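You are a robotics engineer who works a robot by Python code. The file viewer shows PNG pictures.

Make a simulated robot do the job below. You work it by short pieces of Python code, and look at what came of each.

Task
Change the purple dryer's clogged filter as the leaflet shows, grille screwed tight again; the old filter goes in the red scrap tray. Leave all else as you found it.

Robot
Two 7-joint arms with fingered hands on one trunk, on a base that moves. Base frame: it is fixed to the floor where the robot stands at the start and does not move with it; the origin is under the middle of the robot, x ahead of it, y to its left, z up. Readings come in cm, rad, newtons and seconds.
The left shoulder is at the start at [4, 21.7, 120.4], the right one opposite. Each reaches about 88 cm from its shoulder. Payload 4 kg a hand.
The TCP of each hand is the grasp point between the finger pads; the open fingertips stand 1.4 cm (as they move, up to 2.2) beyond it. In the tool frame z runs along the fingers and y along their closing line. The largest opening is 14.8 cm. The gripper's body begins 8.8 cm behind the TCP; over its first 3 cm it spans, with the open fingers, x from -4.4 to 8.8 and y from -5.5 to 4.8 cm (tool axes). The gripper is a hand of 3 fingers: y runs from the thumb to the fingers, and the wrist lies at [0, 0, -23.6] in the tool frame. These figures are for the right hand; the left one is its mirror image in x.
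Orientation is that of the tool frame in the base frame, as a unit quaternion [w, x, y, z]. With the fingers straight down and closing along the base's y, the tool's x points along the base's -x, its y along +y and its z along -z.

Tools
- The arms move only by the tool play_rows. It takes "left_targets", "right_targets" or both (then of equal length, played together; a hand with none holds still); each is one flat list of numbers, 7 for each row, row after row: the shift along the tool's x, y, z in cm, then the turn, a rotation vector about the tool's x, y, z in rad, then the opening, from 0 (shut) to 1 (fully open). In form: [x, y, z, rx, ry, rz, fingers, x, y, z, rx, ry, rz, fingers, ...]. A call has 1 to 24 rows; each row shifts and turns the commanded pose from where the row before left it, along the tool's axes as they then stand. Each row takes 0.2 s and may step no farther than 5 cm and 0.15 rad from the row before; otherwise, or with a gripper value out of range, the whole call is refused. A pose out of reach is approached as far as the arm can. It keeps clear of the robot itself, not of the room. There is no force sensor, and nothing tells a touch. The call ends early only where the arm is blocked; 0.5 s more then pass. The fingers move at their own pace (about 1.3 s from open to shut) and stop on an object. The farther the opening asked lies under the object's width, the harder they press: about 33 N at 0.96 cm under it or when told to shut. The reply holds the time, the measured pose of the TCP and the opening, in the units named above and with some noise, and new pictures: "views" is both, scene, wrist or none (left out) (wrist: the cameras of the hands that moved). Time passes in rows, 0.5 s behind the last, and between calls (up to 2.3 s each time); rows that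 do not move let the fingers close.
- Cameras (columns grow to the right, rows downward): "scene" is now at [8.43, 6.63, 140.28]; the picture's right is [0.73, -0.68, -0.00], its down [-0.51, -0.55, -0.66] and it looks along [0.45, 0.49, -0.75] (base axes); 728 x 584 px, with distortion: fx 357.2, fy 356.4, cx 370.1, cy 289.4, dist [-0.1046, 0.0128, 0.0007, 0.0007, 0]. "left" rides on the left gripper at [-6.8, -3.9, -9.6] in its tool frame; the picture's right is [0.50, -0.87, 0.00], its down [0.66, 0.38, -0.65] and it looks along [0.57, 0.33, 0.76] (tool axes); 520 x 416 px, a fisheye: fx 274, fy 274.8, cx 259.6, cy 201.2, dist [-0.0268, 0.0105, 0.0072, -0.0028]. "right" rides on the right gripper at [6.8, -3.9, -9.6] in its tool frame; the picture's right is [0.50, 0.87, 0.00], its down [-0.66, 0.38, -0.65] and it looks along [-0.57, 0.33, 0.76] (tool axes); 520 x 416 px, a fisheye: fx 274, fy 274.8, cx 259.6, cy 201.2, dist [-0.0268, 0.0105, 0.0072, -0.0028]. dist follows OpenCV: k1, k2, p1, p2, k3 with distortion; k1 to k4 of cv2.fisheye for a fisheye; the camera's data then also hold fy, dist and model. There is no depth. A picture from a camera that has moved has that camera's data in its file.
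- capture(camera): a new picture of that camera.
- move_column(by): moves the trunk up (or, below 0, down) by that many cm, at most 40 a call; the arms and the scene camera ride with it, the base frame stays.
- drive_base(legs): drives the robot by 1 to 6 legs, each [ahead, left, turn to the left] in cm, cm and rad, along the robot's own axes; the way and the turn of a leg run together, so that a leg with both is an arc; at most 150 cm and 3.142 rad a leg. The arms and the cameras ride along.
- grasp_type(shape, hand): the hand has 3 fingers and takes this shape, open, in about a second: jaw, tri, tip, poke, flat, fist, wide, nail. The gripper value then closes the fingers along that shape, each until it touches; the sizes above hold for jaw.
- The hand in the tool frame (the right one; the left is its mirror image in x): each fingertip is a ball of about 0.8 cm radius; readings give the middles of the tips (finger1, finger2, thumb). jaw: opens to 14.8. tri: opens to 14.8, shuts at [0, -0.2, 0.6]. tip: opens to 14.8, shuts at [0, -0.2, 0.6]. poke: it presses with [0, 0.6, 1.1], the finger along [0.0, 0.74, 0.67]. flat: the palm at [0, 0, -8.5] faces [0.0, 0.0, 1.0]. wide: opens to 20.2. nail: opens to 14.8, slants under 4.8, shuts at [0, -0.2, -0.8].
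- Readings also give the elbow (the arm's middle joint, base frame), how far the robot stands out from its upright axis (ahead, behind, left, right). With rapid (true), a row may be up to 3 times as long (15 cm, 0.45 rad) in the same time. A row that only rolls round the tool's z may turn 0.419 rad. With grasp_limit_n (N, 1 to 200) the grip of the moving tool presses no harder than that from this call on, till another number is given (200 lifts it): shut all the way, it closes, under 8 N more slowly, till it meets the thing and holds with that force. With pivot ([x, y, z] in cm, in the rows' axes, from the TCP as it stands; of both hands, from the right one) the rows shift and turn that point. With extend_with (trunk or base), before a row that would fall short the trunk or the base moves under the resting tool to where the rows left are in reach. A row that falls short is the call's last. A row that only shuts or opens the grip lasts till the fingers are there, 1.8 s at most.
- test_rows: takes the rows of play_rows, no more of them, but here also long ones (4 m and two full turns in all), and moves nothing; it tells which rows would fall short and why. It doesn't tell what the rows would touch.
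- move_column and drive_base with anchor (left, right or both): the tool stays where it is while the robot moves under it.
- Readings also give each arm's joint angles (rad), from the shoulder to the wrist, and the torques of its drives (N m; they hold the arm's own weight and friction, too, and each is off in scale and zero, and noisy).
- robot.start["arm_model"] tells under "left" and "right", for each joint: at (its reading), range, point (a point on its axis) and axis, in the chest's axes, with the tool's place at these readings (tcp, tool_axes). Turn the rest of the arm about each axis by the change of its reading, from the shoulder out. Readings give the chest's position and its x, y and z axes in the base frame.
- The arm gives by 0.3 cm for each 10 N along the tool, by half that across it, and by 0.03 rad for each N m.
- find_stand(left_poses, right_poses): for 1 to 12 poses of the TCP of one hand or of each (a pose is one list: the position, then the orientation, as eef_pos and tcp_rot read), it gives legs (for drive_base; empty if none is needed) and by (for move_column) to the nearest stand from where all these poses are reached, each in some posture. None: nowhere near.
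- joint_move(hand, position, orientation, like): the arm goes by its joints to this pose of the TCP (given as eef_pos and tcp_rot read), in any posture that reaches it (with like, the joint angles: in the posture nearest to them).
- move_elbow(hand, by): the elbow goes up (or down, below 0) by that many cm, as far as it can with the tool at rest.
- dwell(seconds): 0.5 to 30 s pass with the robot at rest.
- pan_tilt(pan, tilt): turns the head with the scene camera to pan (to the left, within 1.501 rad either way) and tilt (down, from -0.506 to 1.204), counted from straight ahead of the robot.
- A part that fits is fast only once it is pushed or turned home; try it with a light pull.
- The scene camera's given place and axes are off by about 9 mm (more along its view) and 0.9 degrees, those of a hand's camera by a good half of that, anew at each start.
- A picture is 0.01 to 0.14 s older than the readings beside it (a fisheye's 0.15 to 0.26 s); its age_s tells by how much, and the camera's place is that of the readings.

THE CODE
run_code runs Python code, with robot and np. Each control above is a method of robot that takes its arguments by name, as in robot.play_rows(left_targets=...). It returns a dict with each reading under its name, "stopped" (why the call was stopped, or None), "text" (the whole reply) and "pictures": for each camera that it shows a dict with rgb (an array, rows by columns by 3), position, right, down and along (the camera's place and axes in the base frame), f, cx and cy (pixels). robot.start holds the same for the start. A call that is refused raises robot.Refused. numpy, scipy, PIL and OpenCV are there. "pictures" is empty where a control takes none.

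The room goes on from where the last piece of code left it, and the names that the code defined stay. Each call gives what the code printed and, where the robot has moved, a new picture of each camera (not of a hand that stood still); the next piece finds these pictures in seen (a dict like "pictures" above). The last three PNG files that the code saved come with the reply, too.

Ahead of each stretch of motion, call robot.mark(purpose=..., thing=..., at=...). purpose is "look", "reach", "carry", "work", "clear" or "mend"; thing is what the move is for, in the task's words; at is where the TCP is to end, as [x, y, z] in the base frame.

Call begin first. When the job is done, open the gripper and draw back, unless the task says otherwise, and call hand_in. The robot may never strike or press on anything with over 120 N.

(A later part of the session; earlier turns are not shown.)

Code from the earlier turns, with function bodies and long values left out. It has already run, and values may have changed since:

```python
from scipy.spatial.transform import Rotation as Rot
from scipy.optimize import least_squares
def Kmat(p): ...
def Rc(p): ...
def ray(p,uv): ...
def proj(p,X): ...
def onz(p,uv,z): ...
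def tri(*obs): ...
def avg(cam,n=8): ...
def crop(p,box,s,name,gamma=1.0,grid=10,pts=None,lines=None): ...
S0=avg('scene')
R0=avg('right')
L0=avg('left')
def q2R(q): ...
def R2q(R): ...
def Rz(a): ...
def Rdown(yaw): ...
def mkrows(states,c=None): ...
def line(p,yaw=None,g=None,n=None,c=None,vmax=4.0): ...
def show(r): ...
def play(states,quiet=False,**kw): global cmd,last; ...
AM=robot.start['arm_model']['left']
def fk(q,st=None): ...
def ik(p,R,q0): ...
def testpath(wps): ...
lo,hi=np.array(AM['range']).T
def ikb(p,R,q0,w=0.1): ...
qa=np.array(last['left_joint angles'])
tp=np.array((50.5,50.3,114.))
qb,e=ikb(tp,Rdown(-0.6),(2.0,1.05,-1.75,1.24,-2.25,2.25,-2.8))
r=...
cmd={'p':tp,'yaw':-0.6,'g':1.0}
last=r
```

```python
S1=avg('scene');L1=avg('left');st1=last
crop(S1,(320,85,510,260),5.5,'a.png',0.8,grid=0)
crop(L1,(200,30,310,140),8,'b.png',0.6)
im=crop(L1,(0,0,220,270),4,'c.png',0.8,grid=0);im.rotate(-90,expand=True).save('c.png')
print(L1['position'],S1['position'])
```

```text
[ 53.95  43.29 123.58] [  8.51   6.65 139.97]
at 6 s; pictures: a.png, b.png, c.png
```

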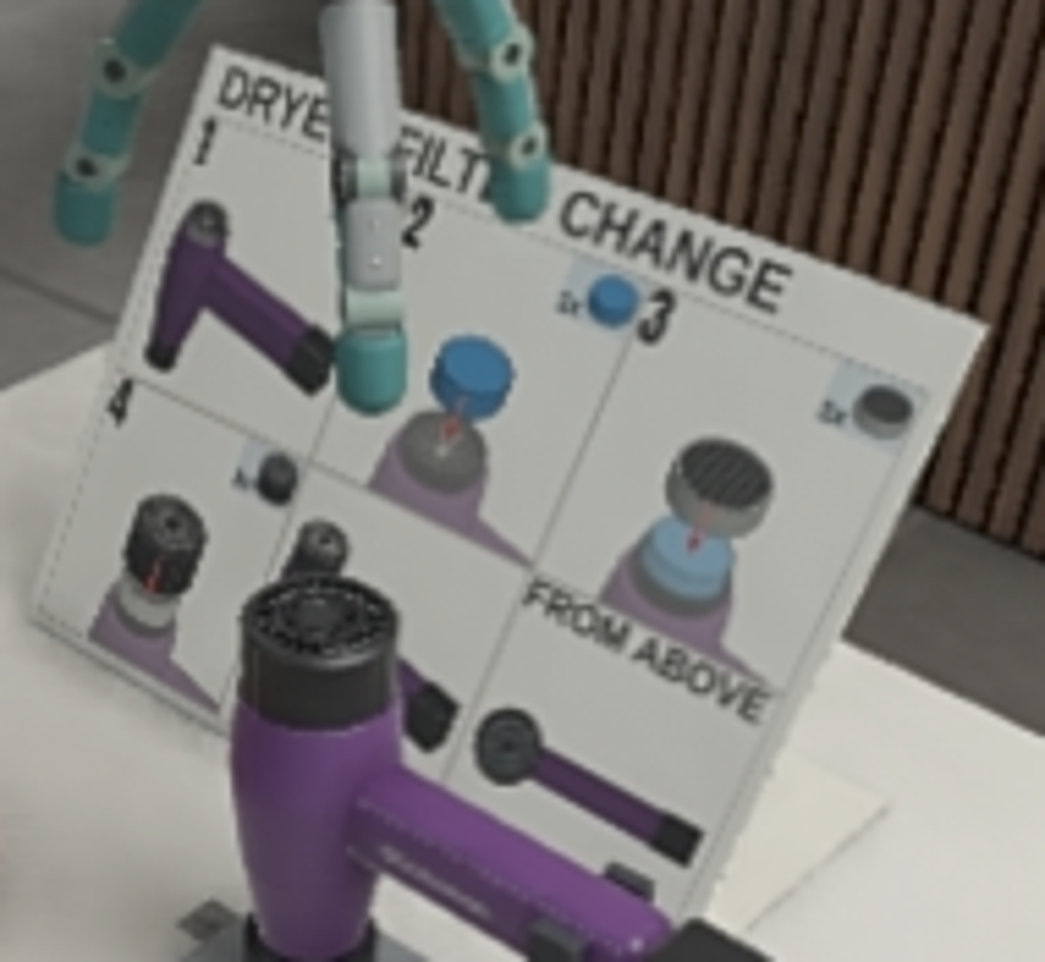

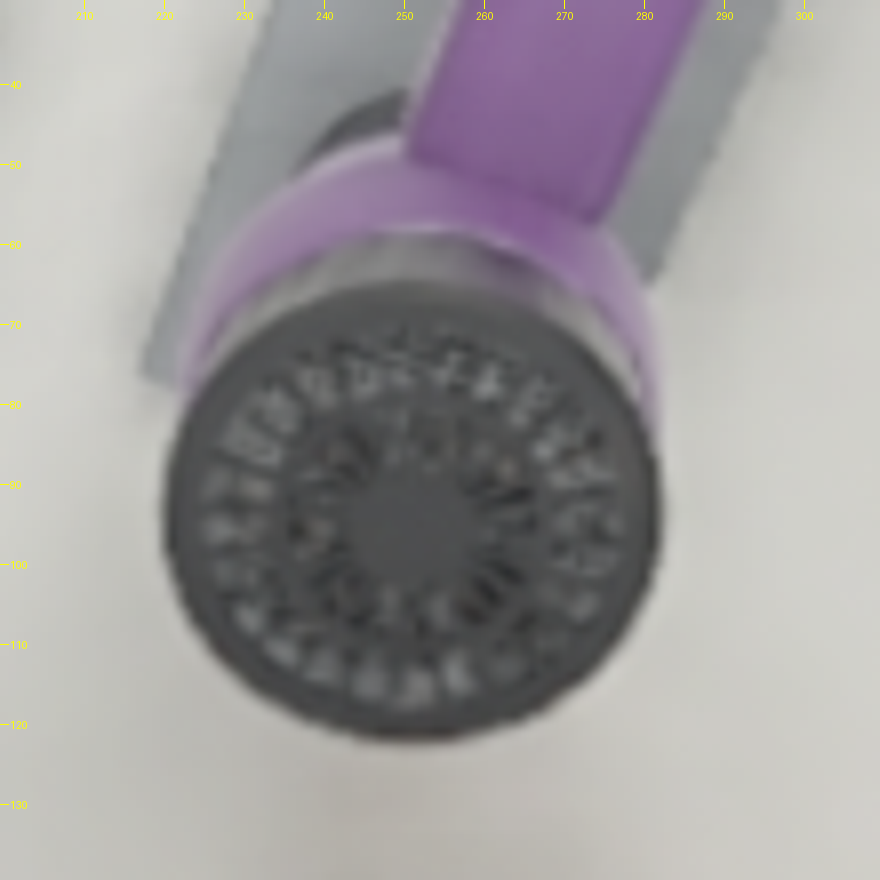

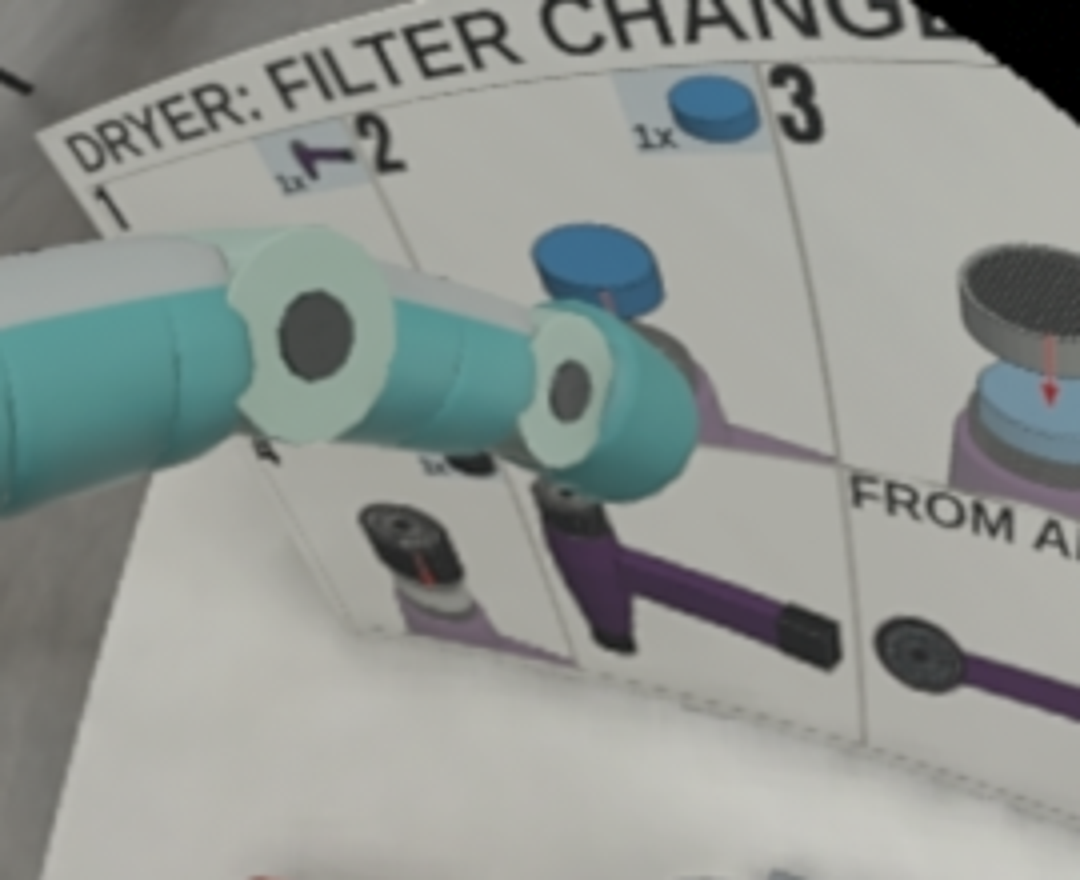

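```python
crop(L1,(140,135,320,280),6,'a.png',0.8)
crop(L1,(60,80,140,150),10,'b.png',0.8,pts=None)
def tipsW(r,h='left'):
    return np.array(r[h+'_eef_pos'])+np.array(r[h+'_fingertips'])@q2R(r[h+'_tcp_rot']).T
print(proj(L1,tipsW(st1)),proj(S1,tipsW(st1)),proj(S0,tipsW(robot.start)),proj(S0,tipsW(robot.start,'right')),proj(R0,tipsW(robot.start,'right')))
th=np.linspace(0,2*np.pi,40)
def ball(p,X,r):
    d=X-p['position'];d/=np.linalg.norm(d);a=np.cross(d,[1,0,0]);a/=np.linalg.norm(a);b=np.cross(d,a)
    return proj(p,X+r*(np.outer(np.cos(th),a)+np.outer(np.sin(th),b)))
crop(L1,(60,80,470,320),2.6,'c.png',0.8,grid=20,pts=np.vstack([ball(L1,X,0.8) for X in tipsW(st1)]))
```

```text
[[103.53756052 112.30623692]
 [262.85910508 280.52126469]
 [422.15527132 112.54884102]] [[410.90535167 117.55558915]
 [333.44727887 121.96096621]
 [384.76696507 151.02172727]] [[355.86728254 131.51591753]
 [283.2504885  160.30577199]
 [376.06693843 174.67544593]] [[531.02294435 415.15006594]
 [607.05437983 311.93680251]
 [715.65056451 458.70427474]] [[420.12068536 114.18050816]
 [259.55211349 281.96935127]
 [100.28695014 113.28615184]]
at 6 s; pictures: a.png, b.png, c.png
```

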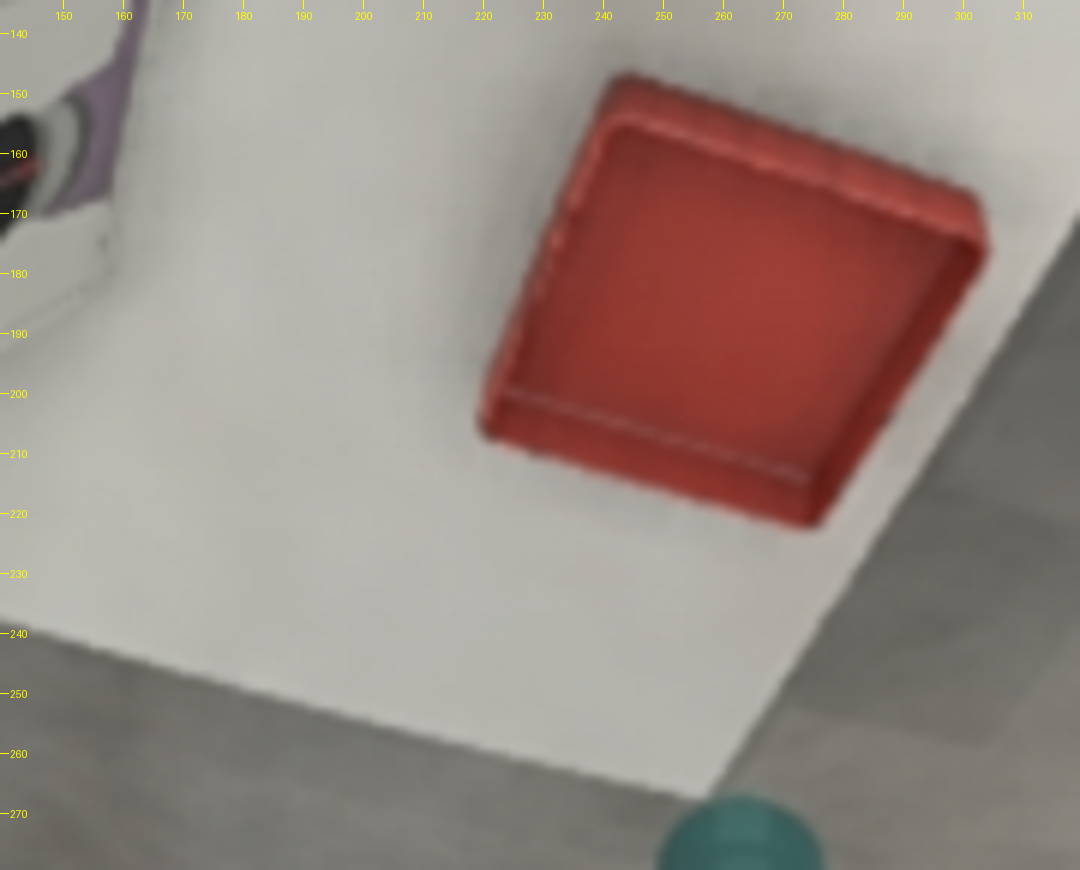

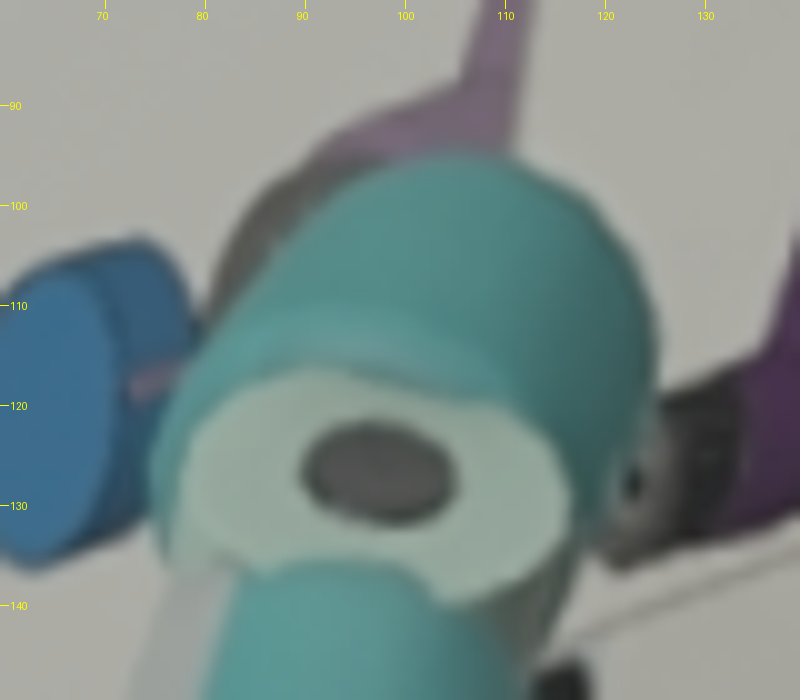

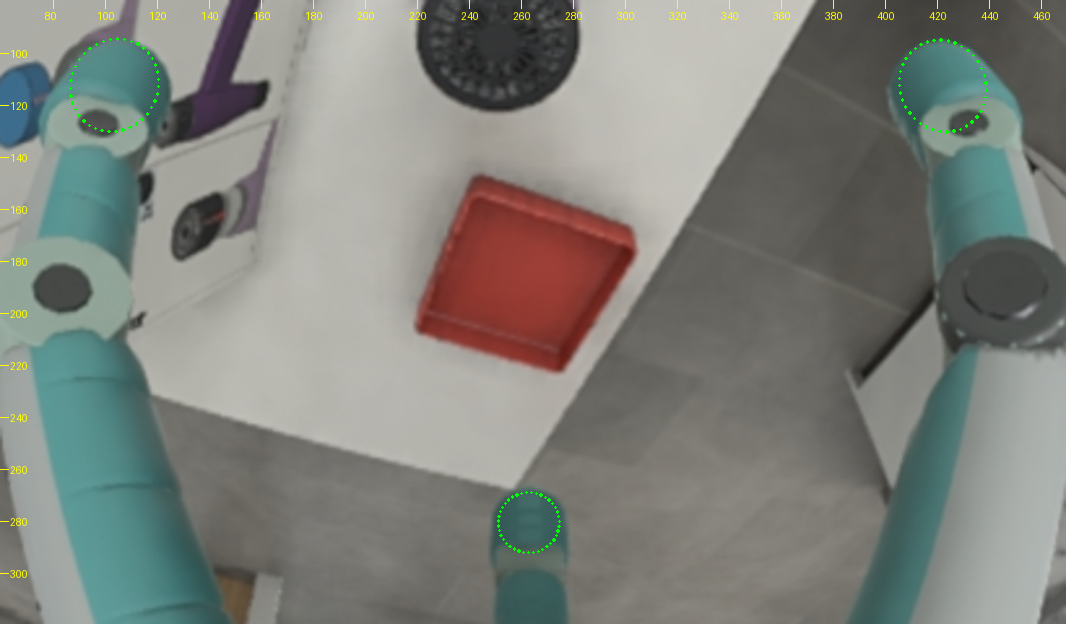

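```python
corr={'S':np.zeros(6),'L':np.zeros(6),'R':np.zeros(6)}
def cp(p,k,c=None):
    c=corr[k] if c is None else c
    R=Rc(p);q=dict(p);q['position']=p['position']+R@c[:3];R2=R@Rot.from_rotvec(c[3:]).as_matrix()
    q['right'],q['down'],q['along']=R2.T;return q
obs={
'gr':[(S0,'S',(377.8,197.8)),(R0,'R',(409.3,297.3)),(L0,'L',(149.5,14.3)),(L1,'L',(251.2,94.8))],
'c1':[(S0,'S',(348.6,263.5)),(R0,'R',(408,229.5)),(L0,'L',(185.5,46))],
'c2':[(S0,'S',(423.8,315)),(R0,'R',(344.7,201))],
'c3':[(S0,'S',(447.3,292.5)),(R0,'R',(322.5,226.5))],
'scr':[(S0,'S',(441,307.2)),(R0,'R',(329,212.7))],
'nf':[(S0,'S',(488,360.7)),(R0,'R',(283,173.3))],
'ltr':[(S0,'S',(498.5,145.5)),(R0,'R',(306.9,364.5))],
'ltl':[(S1,'S',(358.3,93)),(L1,'L',(32.8,260.2))],
'lbl':[(S0,'S',(325.5,198.3)),(L0,'L',(52.5,84)),(L1,'L',(159,181.5))],
'tc':[(S0,'S',(199.7,216.5)),(L1,'L',(257,267.8))],
'r1':[(S0,'S',(317.3,234.3)),(L0,'L',(135,91.5)),(L1,'L',(241.5,154.5))],
'r2':[(S0,'S',(279,258)),(L0,'L',(178.5,136.5)),(L1,'L',(303,175.5))],
'r3':[(S0,'S',(248.8,233.5)),(L0,'L',(134,173)),(L1,'L',(275.3,221.5))],
'r4':[(S0,'S',(286.3,213)),(L1,'L',(220.3,206.3))],
}
fixed=[(L1,'L',X,u,1.0) for X,u in zip(tipsW(st1),[(105,113.5),(263.1,281),(421.5,113.5)])]
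fixed+=[(S0,'S',X,u,1.0) for X,u in zip(tipsW(robot.start),[(357.5,134),(285,162.8),(379.3,177.8)])]
fixed+=[(S1,'S',X,u,1.0) for X,u in zip(tipsW(st1),[(413.8,119.7),(334.8,123.8),(387,153.3)])]
fixed+=[(S0,'S',X,u,2.0) for X,u in zip(tipsW(robot.start,'right'),[(529,414),(604.5,313.5),(713,458)])]
def bundle():
    global pts3
    names=list(obs);X0=np.concatenate([tri(*[(p,u) for p,k,u in obs[n]])[0] for n in names])
    def f(x):
        c={'S':x[:6],'L':x[6:12],'R':x[12:18]};X=x[18:].reshape(-1,3);res=[]
        for n,P_ in zip(names,X):
            for p,k,u in obs[n]: res+=list((proj(cp(p,k,c[k]),P_)-u)/0.7)
        for p,k,P_,u,s in fixed: res+=list((proj(cp(p,k,c[k]),P_)-u)/s)
        res+=list(c['S']/[.5,.5,.8,.01,.01,.01])+list(c['L']/[.3,.3,.4,.006,.006,.006])+list(c['R']/[.3,.3,.4,.006,.006,.006])
        return np.array(res)
    s=least_squares(f,np.r_[np.zeros(18),X0],loss='soft_l1',x_scale='jac')
    for i,k in enumerate('SLR'): corr[k]=s.x[6*i:6*i+6];print(k,corr[k].round(4))
    pts3=dict(zip(names,s.x[18:].reshape(-1,3)))
    for n in names: print(n,pts3[n].round(2),[np.round(proj(cp(p,k),pts3[n])-u,1).tolist() for p,k,u in obs[n]])
    print([np.round(proj(cp(p,k),P_)-u,1).tolist() for p,k,P_,u,s in fixed])
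bundle()
def circ(c,r,n=60):
    t=np.linspace(0,2*np.pi,n,endpoint=False);return np.array(c)+r*np.c_[np.cos(t),np.sin(t),0*t]
g=pts3['gr']
print(np.linalg.norm(onz(cp(L1,'L'),[(219.7,94),(282.3,94),(251.5,122.3)],g[2])-g,axis=1))
crop(S1,(350,180,410,240),12,'a.png',0.6,pts=proj(cp(S1,'S'),np.vstack([circ(g,2.75,30),circ(g-[0,0,3.3],2.75,30)])))
```

```text
S [-3.674e-01 -6.470e-02 -5.316e-01  5.000e-04  4.100e-03 -8.700e-03]
L [ 0.0309 -0.04   -0.1394 -0.0014 -0.0035  0.0008]
R [-0.0531 -0.1096  0.6449  0.0044 -0.0038  0.0016]
gr [51.05 50.89 99.09] [[-1.2, 0.4], [-0.2, 0.0], [-0.9, -0.4], [0.6, -0.1]]
c1 [46.55 55.53 80.04] [[-0.2, 0.1], [-0.2, 0.3], [0.0, -0.0]]
c2 [48.05 32.54 80.36] [[-0.0, 0.1], [-0.0, 0.1]]
c3 [56.87 33.25 80.22] [[-0.1, 0.2], [-0.0, 0.2]]
scr [52.21 31.29 80.75] [[0.1, -0.1], [0.0, -0.2]]
nf [48.15 16.32 81.6 ] [[0.1, -0.2], [0.0, -0.3]]
ltr [ 75.74  40.06 106.85] [[0.3, -0.2], [0.2, -0.4]]
ltl [ 73.82  82.18 106.36] [[-0.0, -0.1], [0.0, -0.0]]
lbl [58.91 80.76 80.76] [[-0.7, -0.5], [2.1, -1.2], [-0.3, 0.6]]
tc [27.83 99.75 79.62] [[0.1, 0.2], [-0.0, 0.2]]
r1 [45.93 66.8  82.56] [[-0.0, 0.4], [-1.8, -0.8], [1.2, 0.3]]
r2 [34.09 65.97 82.51] [[0.6, 0.4], [-1.2, 1.7], [0.3, -0.6]]
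r3 [33.23 78.9  82.66] [[0.4, 0.4], [-0.1, 0.1], [0.0, 0.3]]
r4 [45.29 79.9  82.53] [[0.2, 0.2], [-0.0, 0.2]]
[[0.2, 0.5], [0.3, -0.9], [-0.5, 0.2], [0.6, -0.7], [1.2, -1.5], [-1.1, -1.2], [-1.2, 0.2], [1.0, -0.3], [-0.3, -0.2], [0.9, 0.9], [0.5, 0.9], [-3.1, 0.8]]
[2.98959416 2.82806545 2.8765127 ]
at 6 s; pictures: a.png
```

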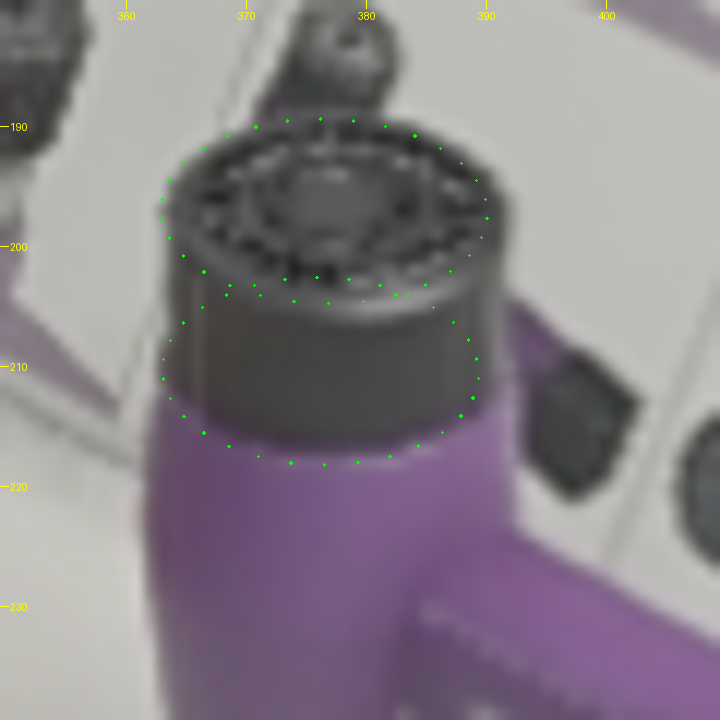

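```python
r=play(line((51.15,50.95,103.5),-0.75,0.6,n=6))
L2=avg('left');st2=last
crop(L2,(190,90,330,230),7,'a.png',0.6,pts=proj(cp(L2,'L'),np.vstack([circ(g,2.9,40),g])))
```

```text
t 7.7 stop None pos [51.07, 50.76, 103.46] cmd [ 51.15  50.95 103.5 ] yaw -0.747 cmd -0.750 z [ 0.    -0.004 -1.   ] open 9.3
  tips [[-4.57, 2.68, 0.54], [4.56, 2.71, 0.63], [-0.01, -5.52, 0.57]] rad [5.3, 5.3, 5.52]
  q [1.822, 1.096, -1.731, 1.283, -2.161, 2.04, -2.817] tau [14.8, -2.71, 5.83, -0.38, 0.14, -0.01, -0.05]
at 8 s; pictures: scene, left, a.png
```

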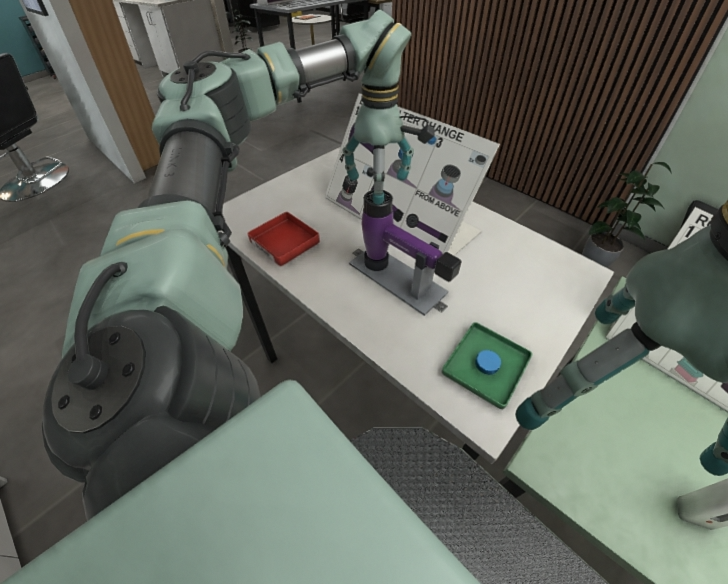

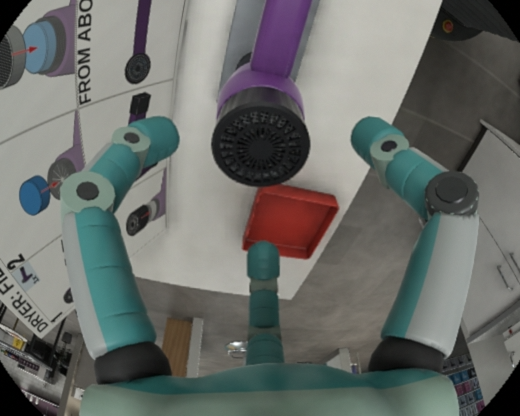

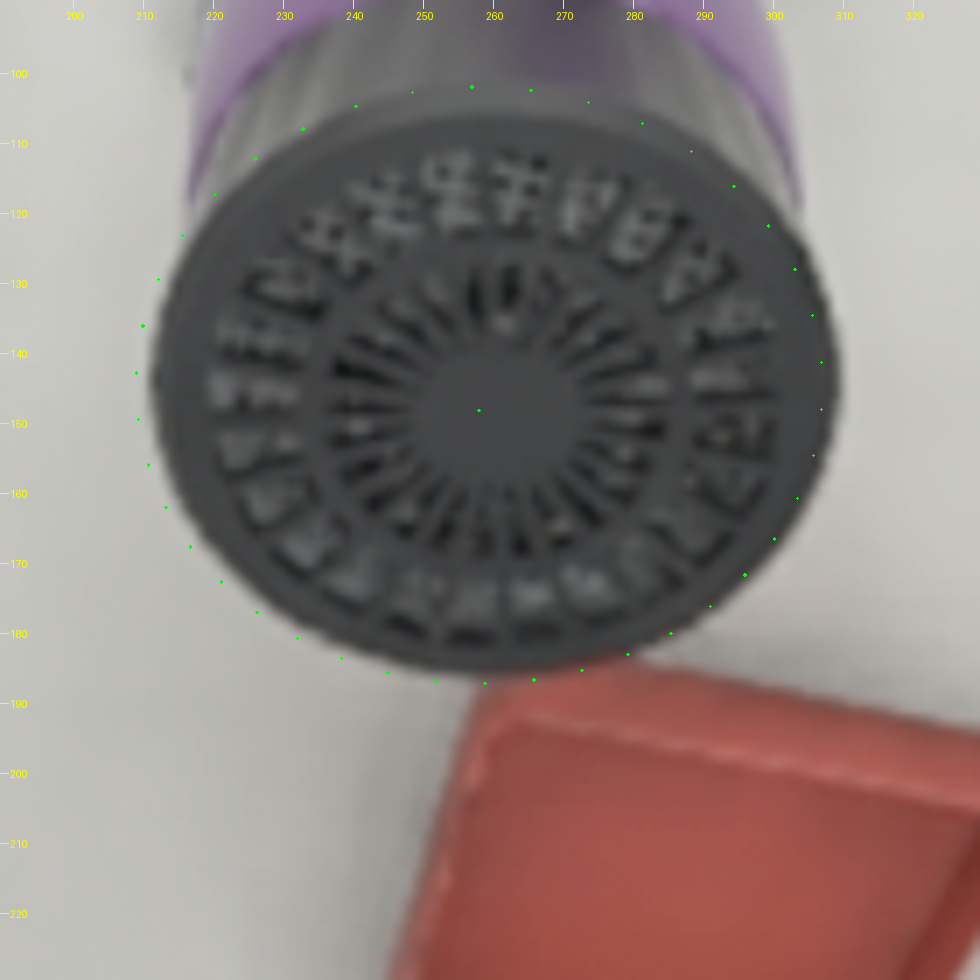

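```python
obs['gr'].append((L2,'L',(260.3,148.7)))
import io,contextlib
def qb_():
    with contextlib.redirect_stdout(io.StringIO()): bundle()
qb_();g=pts3['gr'];print(g,corr['L'],onz(cp(L2,'L'),(260.3,148.7),g[2]))
off=cmd['p']-np.array(last['left_eef_pos']);print(off)
tp=np.array([g[0]+0.08,g[1]+0.17,98.3])
s=line(tp,-0.8,0.5,n=5)
r=play(s+[(tp,-0.8,0.0)],grasp_limit_n=30)
```

```text
[50.94398724 50.8145553  99.22792001] [ 0.00428485 -0.05261313 -0.13325002 -0.00240698 -0.00196142  0.00111141] [50.92882475 50.81442432 99.22792001]
[0.08 0.19 0.04]
t 11.2 stop None pos [51.14, 50.98, 98.21] cmd [51.02 50.98 98.3 ] yaw -0.799 cmd -0.800 z [ 0.  0. -1.] open 5.29
  tips [[-3.29, 2.06, 0.57], [2.8, 1.72, 0.47], [-0.02, -3.08, 0.44]] rad [3.88, 3.29, 3.08]
  q [1.7, 1.114, -1.705, 1.311, -2.124, 1.901, -2.789] tau [16.96, -1.96, 6.35, -0.82, -0.1, 0.0, -0.07]
at 11 s; pictures: scene, left
```

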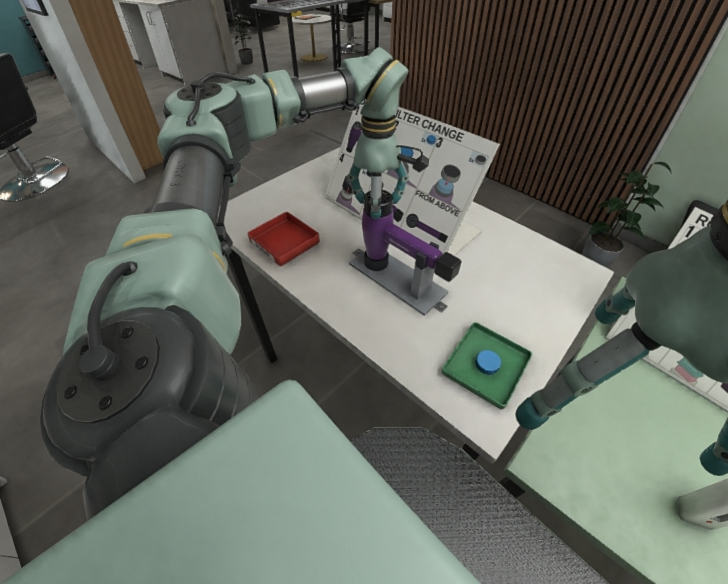

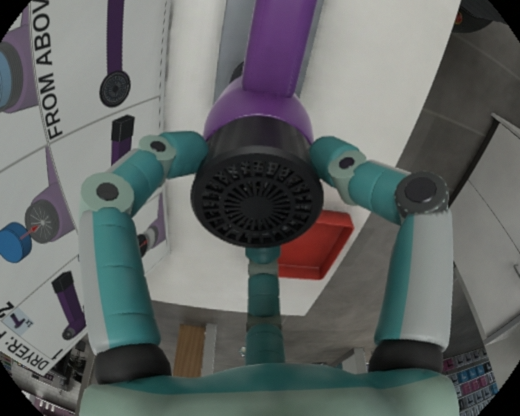

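```python
L3=avg('left');st3=last
def fitrim(p,k,c0,r0,z=None,rfix=None,angs=None,w=0.35,sign=1,name=None,box=None,chan=None,s=6):
    q=cp(p,k); im=p['rgb'].astype(np.float32); im=im.mean(2) if chan is None else im@np.array(chan,np.float32)
    from scipy.ndimage import map_coordinates,gaussian_filter1d
    c0=np.array(c0,float);E=[]
    for a in angs:
        u=np.array([np.cos(a),np.sin(a),0]);rr=np.linspace(r0-w,r0+w,61)
        uv=proj(q,c0+np.outer(rr,u));v=map_coordinates(im,[uv[:,1],uv[:,0]],order=3)
        d=gaussian_filter1d(v,2,order=1);d=np.abs(d) if sign==0 else d*sign
        i=np.argmax(d);E.append(uv[i])
    E=np.array(E)
    def f(x):
        zz=x[2] if rfix else c0[2]; r=rfix or x[2]
        return np.linalg.norm(onz(q,E,zz)[:,:2]-x[:2],axis=1)-r
    so=least_squares(f,[c0[0],c0[1],c0[2] if rfix else r0],loss='soft_l1',f_scale=0.03)
    if name:
        m=proj(q,c0);box=box or (int(m[0]-85),int(m[1]-85),int(m[0]+85),int(m[1]+85))
        crop(p,box,s,name,0.6,pts=E)
    return so.x.round(3),np.median(np.abs(so.fun)).round(3)
def far(p,c,span=1.9,n=50):
    a=np.arctan2(c[1]-p['position'][1],c[0]-p['position'][0]);return a+np.linspace(-span,span,n)
for p in (L1,L2,L3):
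    print(fitrim(p,'L',g,2.9,angs=far(p,g,1.6),w=0.5,name='a.png'),fitrim(p,'L',g,2.9,angs=far(p,g,1.6),w=0.5,rfix=2.9))
print(tipsW(last), last['left_eef_pos'])
S3=avg('scene')
crop(S3,(330,150,470,330),5,'b.png',0.7)
```

```text
(array([51.122, 50.869,  2.915]), np.float64(0.011)) (array([51.138, 50.828, 99.358]), np.float64(0.011))
(array([50.964, 50.711,  2.893]), np.float64(0.008)) (array([50.958, 50.729, 99.194]), np.float64(0.008))
(array([51.058, 50.869,  2.846]), np.float64(0.014)) (array([51.025, 51.008, 99.066]), np.float64(0.014))
[[54.9105866  50.05784127 97.64      ]
 [50.42075433 54.18641321 97.74      ]
 [48.94604041 48.81820878 97.77      ]] [51.14, 50.98, 98.21]
at 11 s; pictures: a.png, b.png
```

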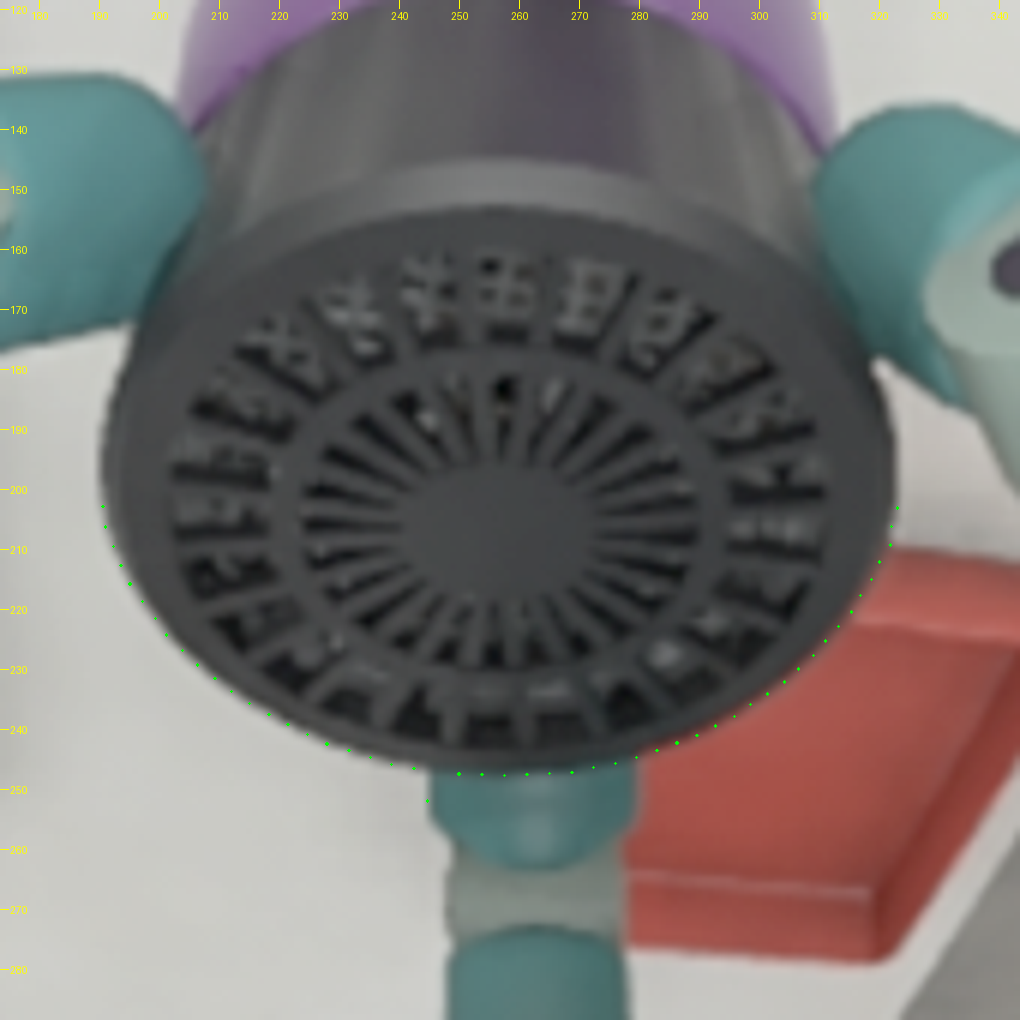

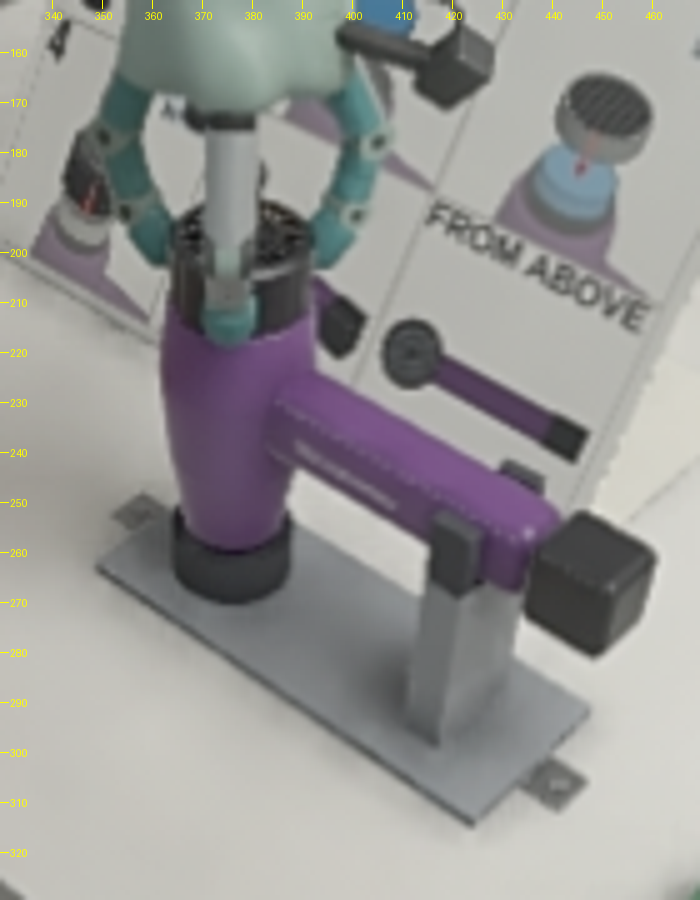

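```python
for p,s_ in ((L0,robot.start),(L1,st1),(L2,st2),(L3,st3)):
    R=q2R(s_['left_tcp_rot']);print((R.T@(p['position']-s_['left_eef_pos'])).round(2),(R.T@Rc(p)).T.round(4).ravel())
rr=[robot.capture(camera='left') for i in range(4)]
print(rr[0].keys())
for r in rr: print(r['pictures']['left']['position'],r['pictures']['left']['along'],r.get('left_eef_pos'))
print(proj(cp(L3,'L'),tipsW(st3)))
crop(L3,(130,100,390,300),4,'a.png',0.7,pts=np.vstack([ball(cp(L3,'L'),X,0.8) for X in tipsW(st3)]))
```

```text
[-6.69 -3.99 -9.66] [ 0.4994 -0.8663  0.002   0.6567  0.3771 -0.6531  0.5651  0.3274  0.7573]
[-6.81 -3.68 -9.59] [ 5.020e-01 -8.649e-01 -3.000e-04  6.543e-01  3.800e-01 -6.537e-01
  5.655e-01  3.279e-01  7.567e-01]
[-6.71 -3.96 -9.59] [ 0.499  -0.8666 -0.0013  0.6549  0.3781 -0.6541  0.5674  0.3256  0.7563]
[-6.57 -4.09 -9.67] [ 5.005e-01 -8.657e-01 -4.000e-04  6.554e-01  3.792e-01 -6.533e-01
  5.658e-01  3.267e-01  7.571e-01]
dict_keys(['stopped', 'text', 'taken', 'pictures'])
[ 52.79  43.42 107.88] [-0.1603  0.6334 -0.7571] None
[ 52.79  43.42 107.88] [-0.1603  0.6334 -0.7571] None
[ 52.79  43.42 107.88] [-0.1603  0.6334 -0.7571] None
[ 52.79  43.42 107.88] [-0.1603  0.6334 -0.7571] None
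[[177.80554449 152.44745075]
 [253.87373204 232.81022874]
 [314.37542507 157.84758842]]
at 11 s; pictures: a.png
```

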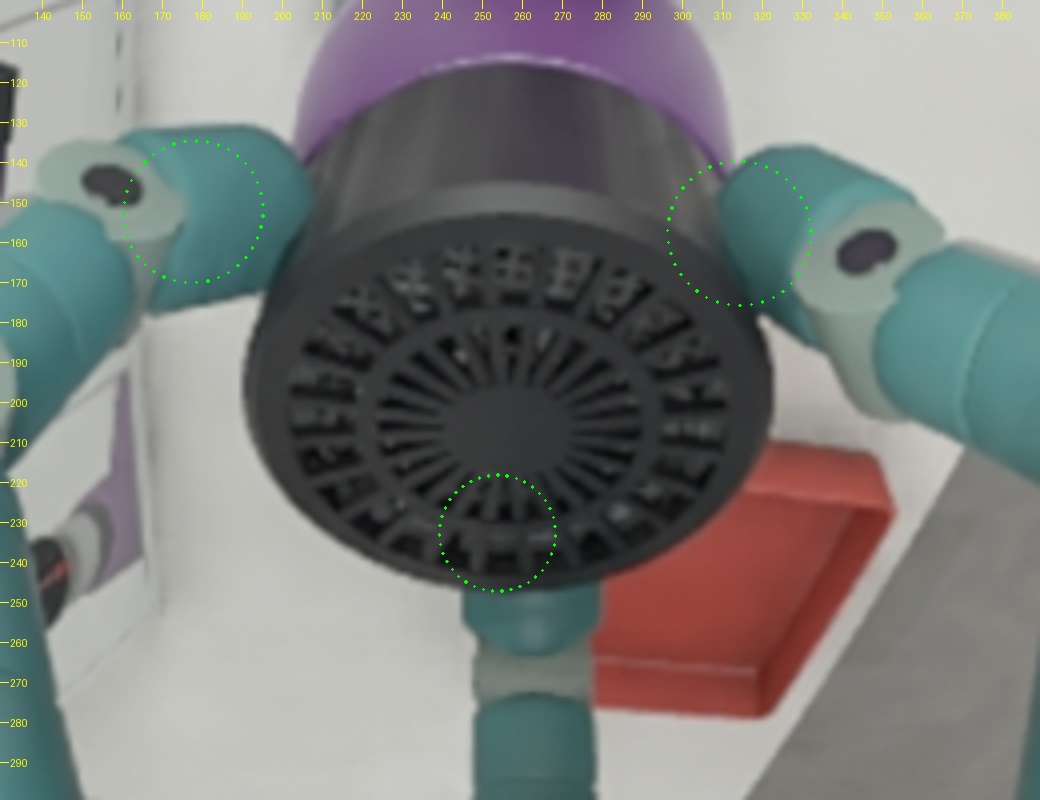

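```python
C=np.array([51.33,51.06])
def turn(dyaw,c,dz=0,step=0.145,g=0.0,ramp=2):
    n=int(np.ceil(abs(dyaw)/step))+ramp
    w=np.ones(n)
    if ramp: w[0]=w[-1]=0.35;w[1]=w[-2]=0.7
    s=np.cumsum(w)/w.sum();p0=cmd['p'];out=[]
    for k in s:
        v=Rz(dyaw*k)[:2,:2]@(p0[:2]-c)
        out.append((np.r_[c+v,p0[2]+dz*k],cmd['yaw']+dyaw*k,g))
    return out
robot.mark(purpose='work',thing="dryer's grille (unscrew)",at=[51.6,51.1,98.4])
r=play(turn(3.1,C,dz=0.12))
L4=avg('left');S4=avg('scene');st4=last
crop(L4,(130,100,390,300),4,'a.png',0.6)
crop(S4,(330,150,470,330),5,'b.png',0.7)
print(L4['position'],fitrim(L4,'L',g,2.9,angs=far(L4,g,1.6),w=0.5,rfix=2.9))
```

```text
t 16.5 stop None pos [51.8, 51.13, 98.47] cmd [51.64 51.12 98.42] yaw 2.301 cmd 2.300 z [ 0.003 -0.003 -1.   ] open 5.29
  tips [[-3.36, 1.91, 0.5], [2.67, 1.65, 0.53], [0.05, -3.26, 0.54]] rad [3.86, 3.14, 3.26]
  q [1.471, 1.093, -1.325, 1.276, -2.377, 2.1, 0.183] tau [17.61, 2.33, 6.76, 0.27, -0.68, -0.52, -0.01]
[ 50.    58.89 108.05] (array([ 50.818,  53.431, 101.09 ]), np.float64(0.151))
at 16 s; pictures: scene, left, a.png, b.png
```

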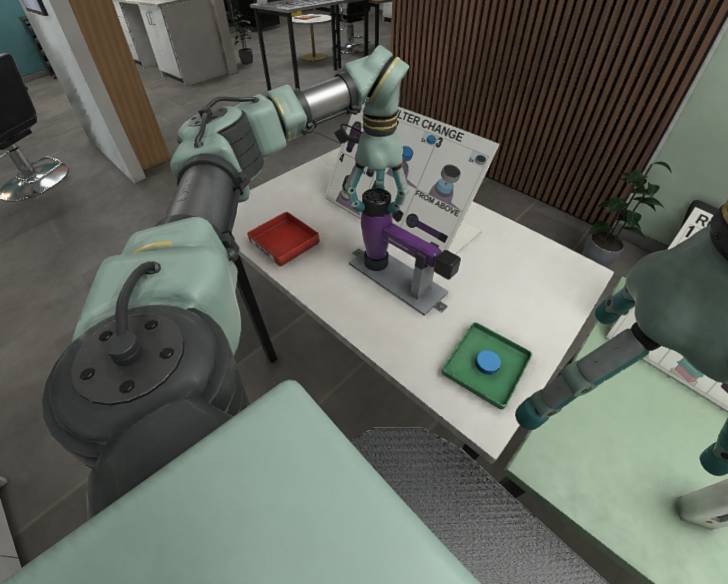

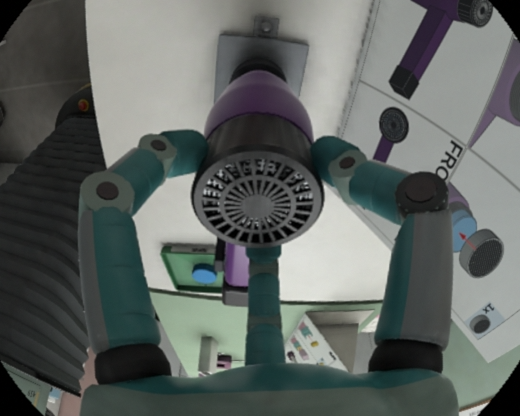

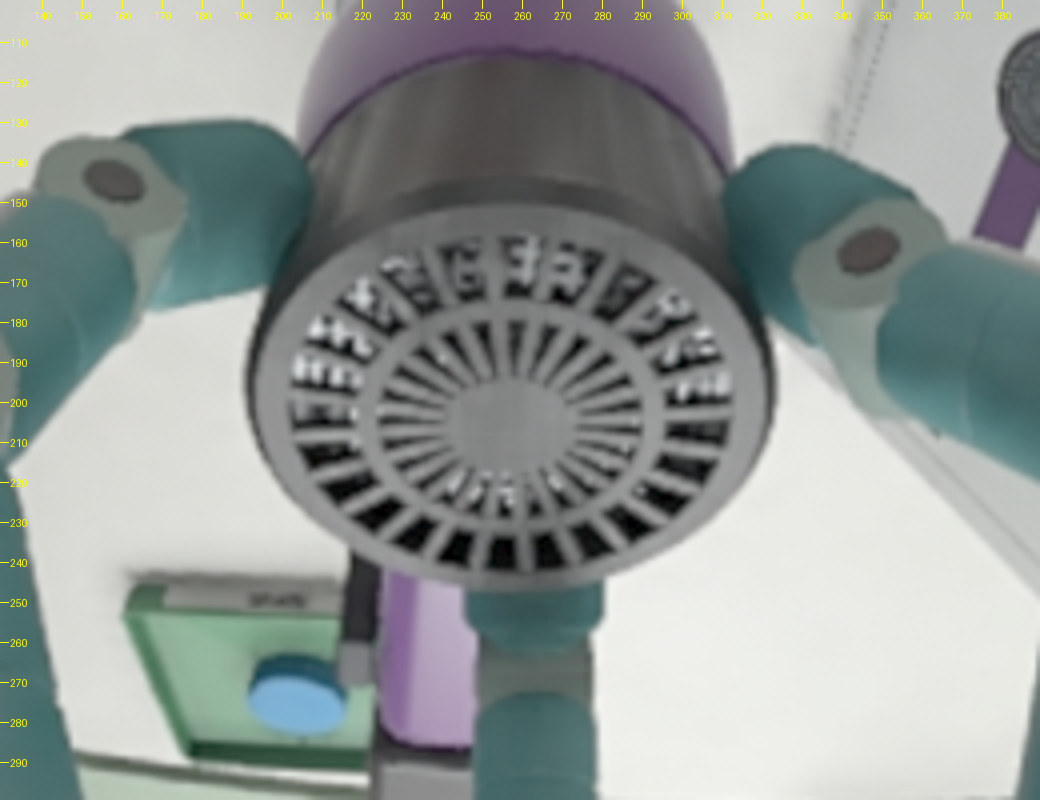

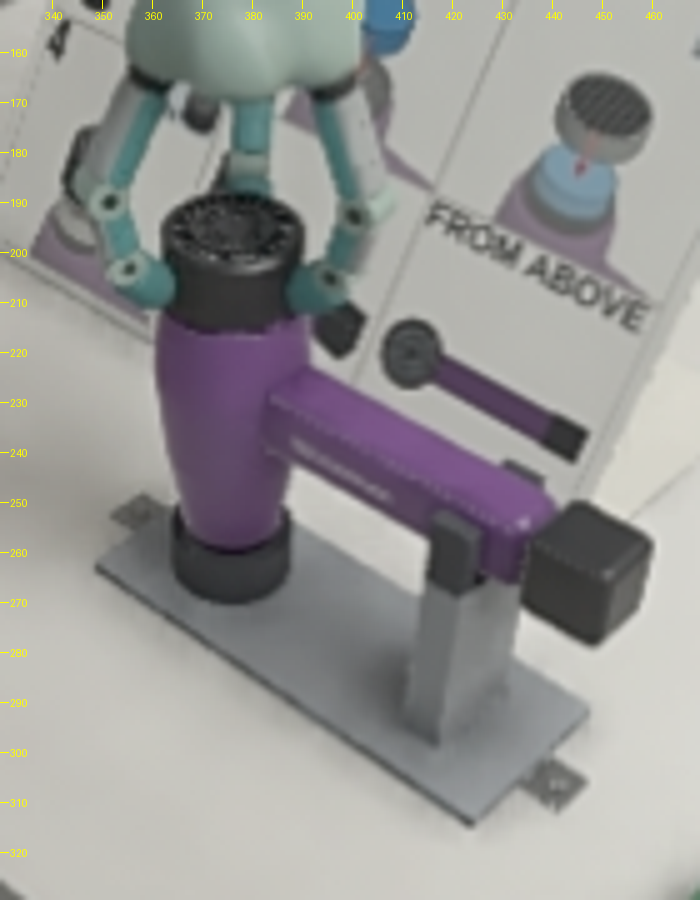

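```python
R4=avg('right')
def shift(a,b,box):
    x0,y0,x1,y1=box
    A=a['rgb'].astype(np.float32);B=b['rgb'].astype(np.float32)
    from scipy.ndimage import map_coordinates,gaussian_filter
    A=gaussian_filter(A,(0.7,0.7,0));B=gaussian_filter(B,(0.7,0.7,0))
    yy,xx=np.mgrid[y0:y1,x0:x1]
    def f(x): return np.concatenate([(map_coordinates(B[...,c],[yy+x[1],xx+x[0]],order=1)*x[2]+x[3]-A[y0:y1,x0:x1,c]).ravel() for c in range(3)])
    return least_squares(f,[0.1,0.1,1,0],loss='soft_l1',f_scale=5,diff_step=None).x[:2].round(2)
for nm,box in dict(plate=(415,295,450,320),barrel=(355,220,385,245),hend=(435,255,466,286),handle=(390,225,415,255)).items():
    print(nm,shift(S1,S3,box),shift(S1,S4,box))
for nm,box in dict(plate=(320,196,360,226),barrel=(398,250,420,278),hend=(326,238,358,268)).items():
    print(nm,shift(R0,R4,box))
print(R0['position'],R4['position'])
print(onz(cp(L3,'L'),(256.7,207.3),99.1),onz(cp(L4,'L'),(257.3,205.2),99.2))
crop(R4,(310,190,450,330),6,'b.png',0.7)
```

```text
plate [0.04 0.05] [0.08 0.09]
barrel [0.13 0.11] [-0.59  0.01]
hend [-0.01 -0.03] [-0.44 -2.14]
handle [ 0.19 -0.07] [ 0.37 -0.51]
plate [0.09 0.18]
barrel [0.28 0.05]
hend [1.03 2.19]
[ 24.48  -2.22 124.81] [ 24.51  -2.24 124.81]
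[50.99446968 51.10984115 99.1       ] [51.50883624 51.11241113 99.2       ]
at 16 s; pictures: b.png
```

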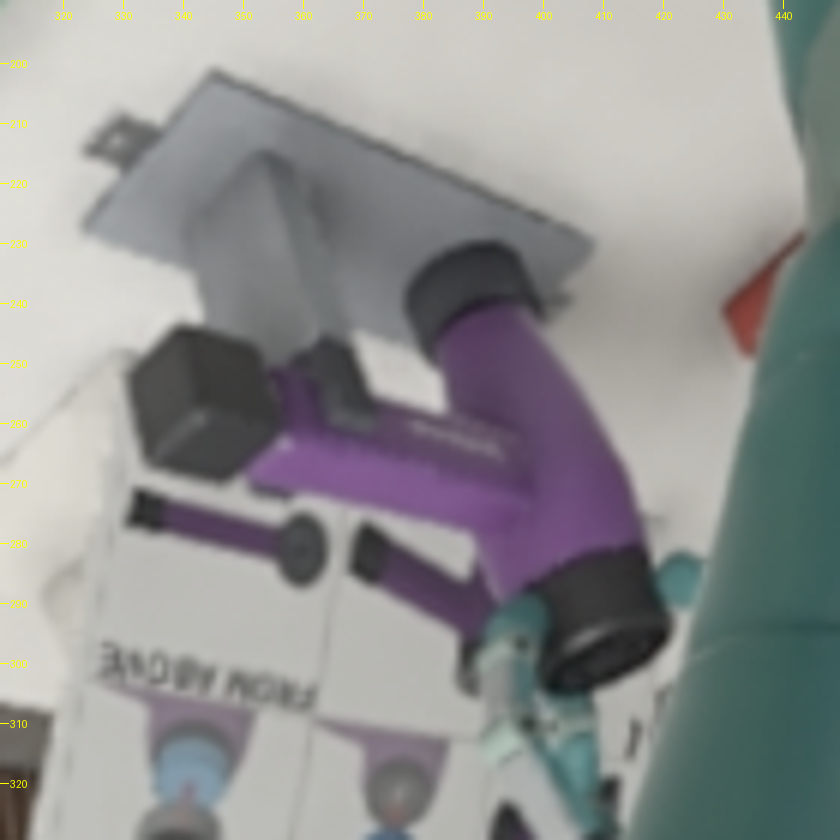

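```python
def turn2(dyaw,c0,c1,dz=0,step=0.145,g=0.0):
    s=turn(dyaw,c0,dz,step,g);n=len(s);d=np.r_[np.array(c1)-c0,0]
    return [(p+d*min(1,(i+1)/6),y,gg) for i,(p,y,gg) in enumerate(s)]
C=np.array([51.33,50.86])
r=play(turn2(2.6,np.array([51.33,51.28]),C,dz=0.1))
L5=avg('left');S5=avg('scene');R5=avg('right');st5=last
def check(S,R=None):
    for nm,box in dict(plate=(415,295,450,320),barrel=(355,220,385,245),hend=(435,255,466,286)).items(): print(nm,shift(S1,S,box),end=' ')
    if R is not None:
        for nm,box in dict(plate=(320,196,360,226),barrel=(398,250,420,278),hend=(326,238,358,268)).items(): print('R',nm,shift(R0,R,box),end=' ')
    print()
check(S5,R5)
crop(L5,(130,100,390,300),4,'a.png',0.6)
crop(S5,(345,170,415,240),12,'b.png',0.6)
crop(R5,(375,255,435,315),12,'c.png',0.6)
```

```text
t 20.8 stop None pos [51.19, 51.19, 98.52] cmd [51.15 51.15 98.52] yaw -1.384 cmd -1.383 z [-0.007 -0.002 -1.   ] open 5.28
  tips [[-3.36, 1.91, 0.5], [2.67, 1.65, 0.53], [0.05, -3.26, 0.54]] rad [3.86, 3.14, 3.26]
  q [1.304, 1.07, -1.051, 1.29, -2.601, 2.272, 2.667] tau [17.22, 2.45, 6.7, 0.62, -0.06, 0.07, 0.01]
plate [-0.08  0.81] barrel [0.25 0.32] hend [-0.09  1.27] R plate [0.06 0.2 ] R barrel [-0.26  0.37] R hend [0.04 0.3 ]
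at 21 s; pictures: scene, left, a.png, b.png, c.png
```

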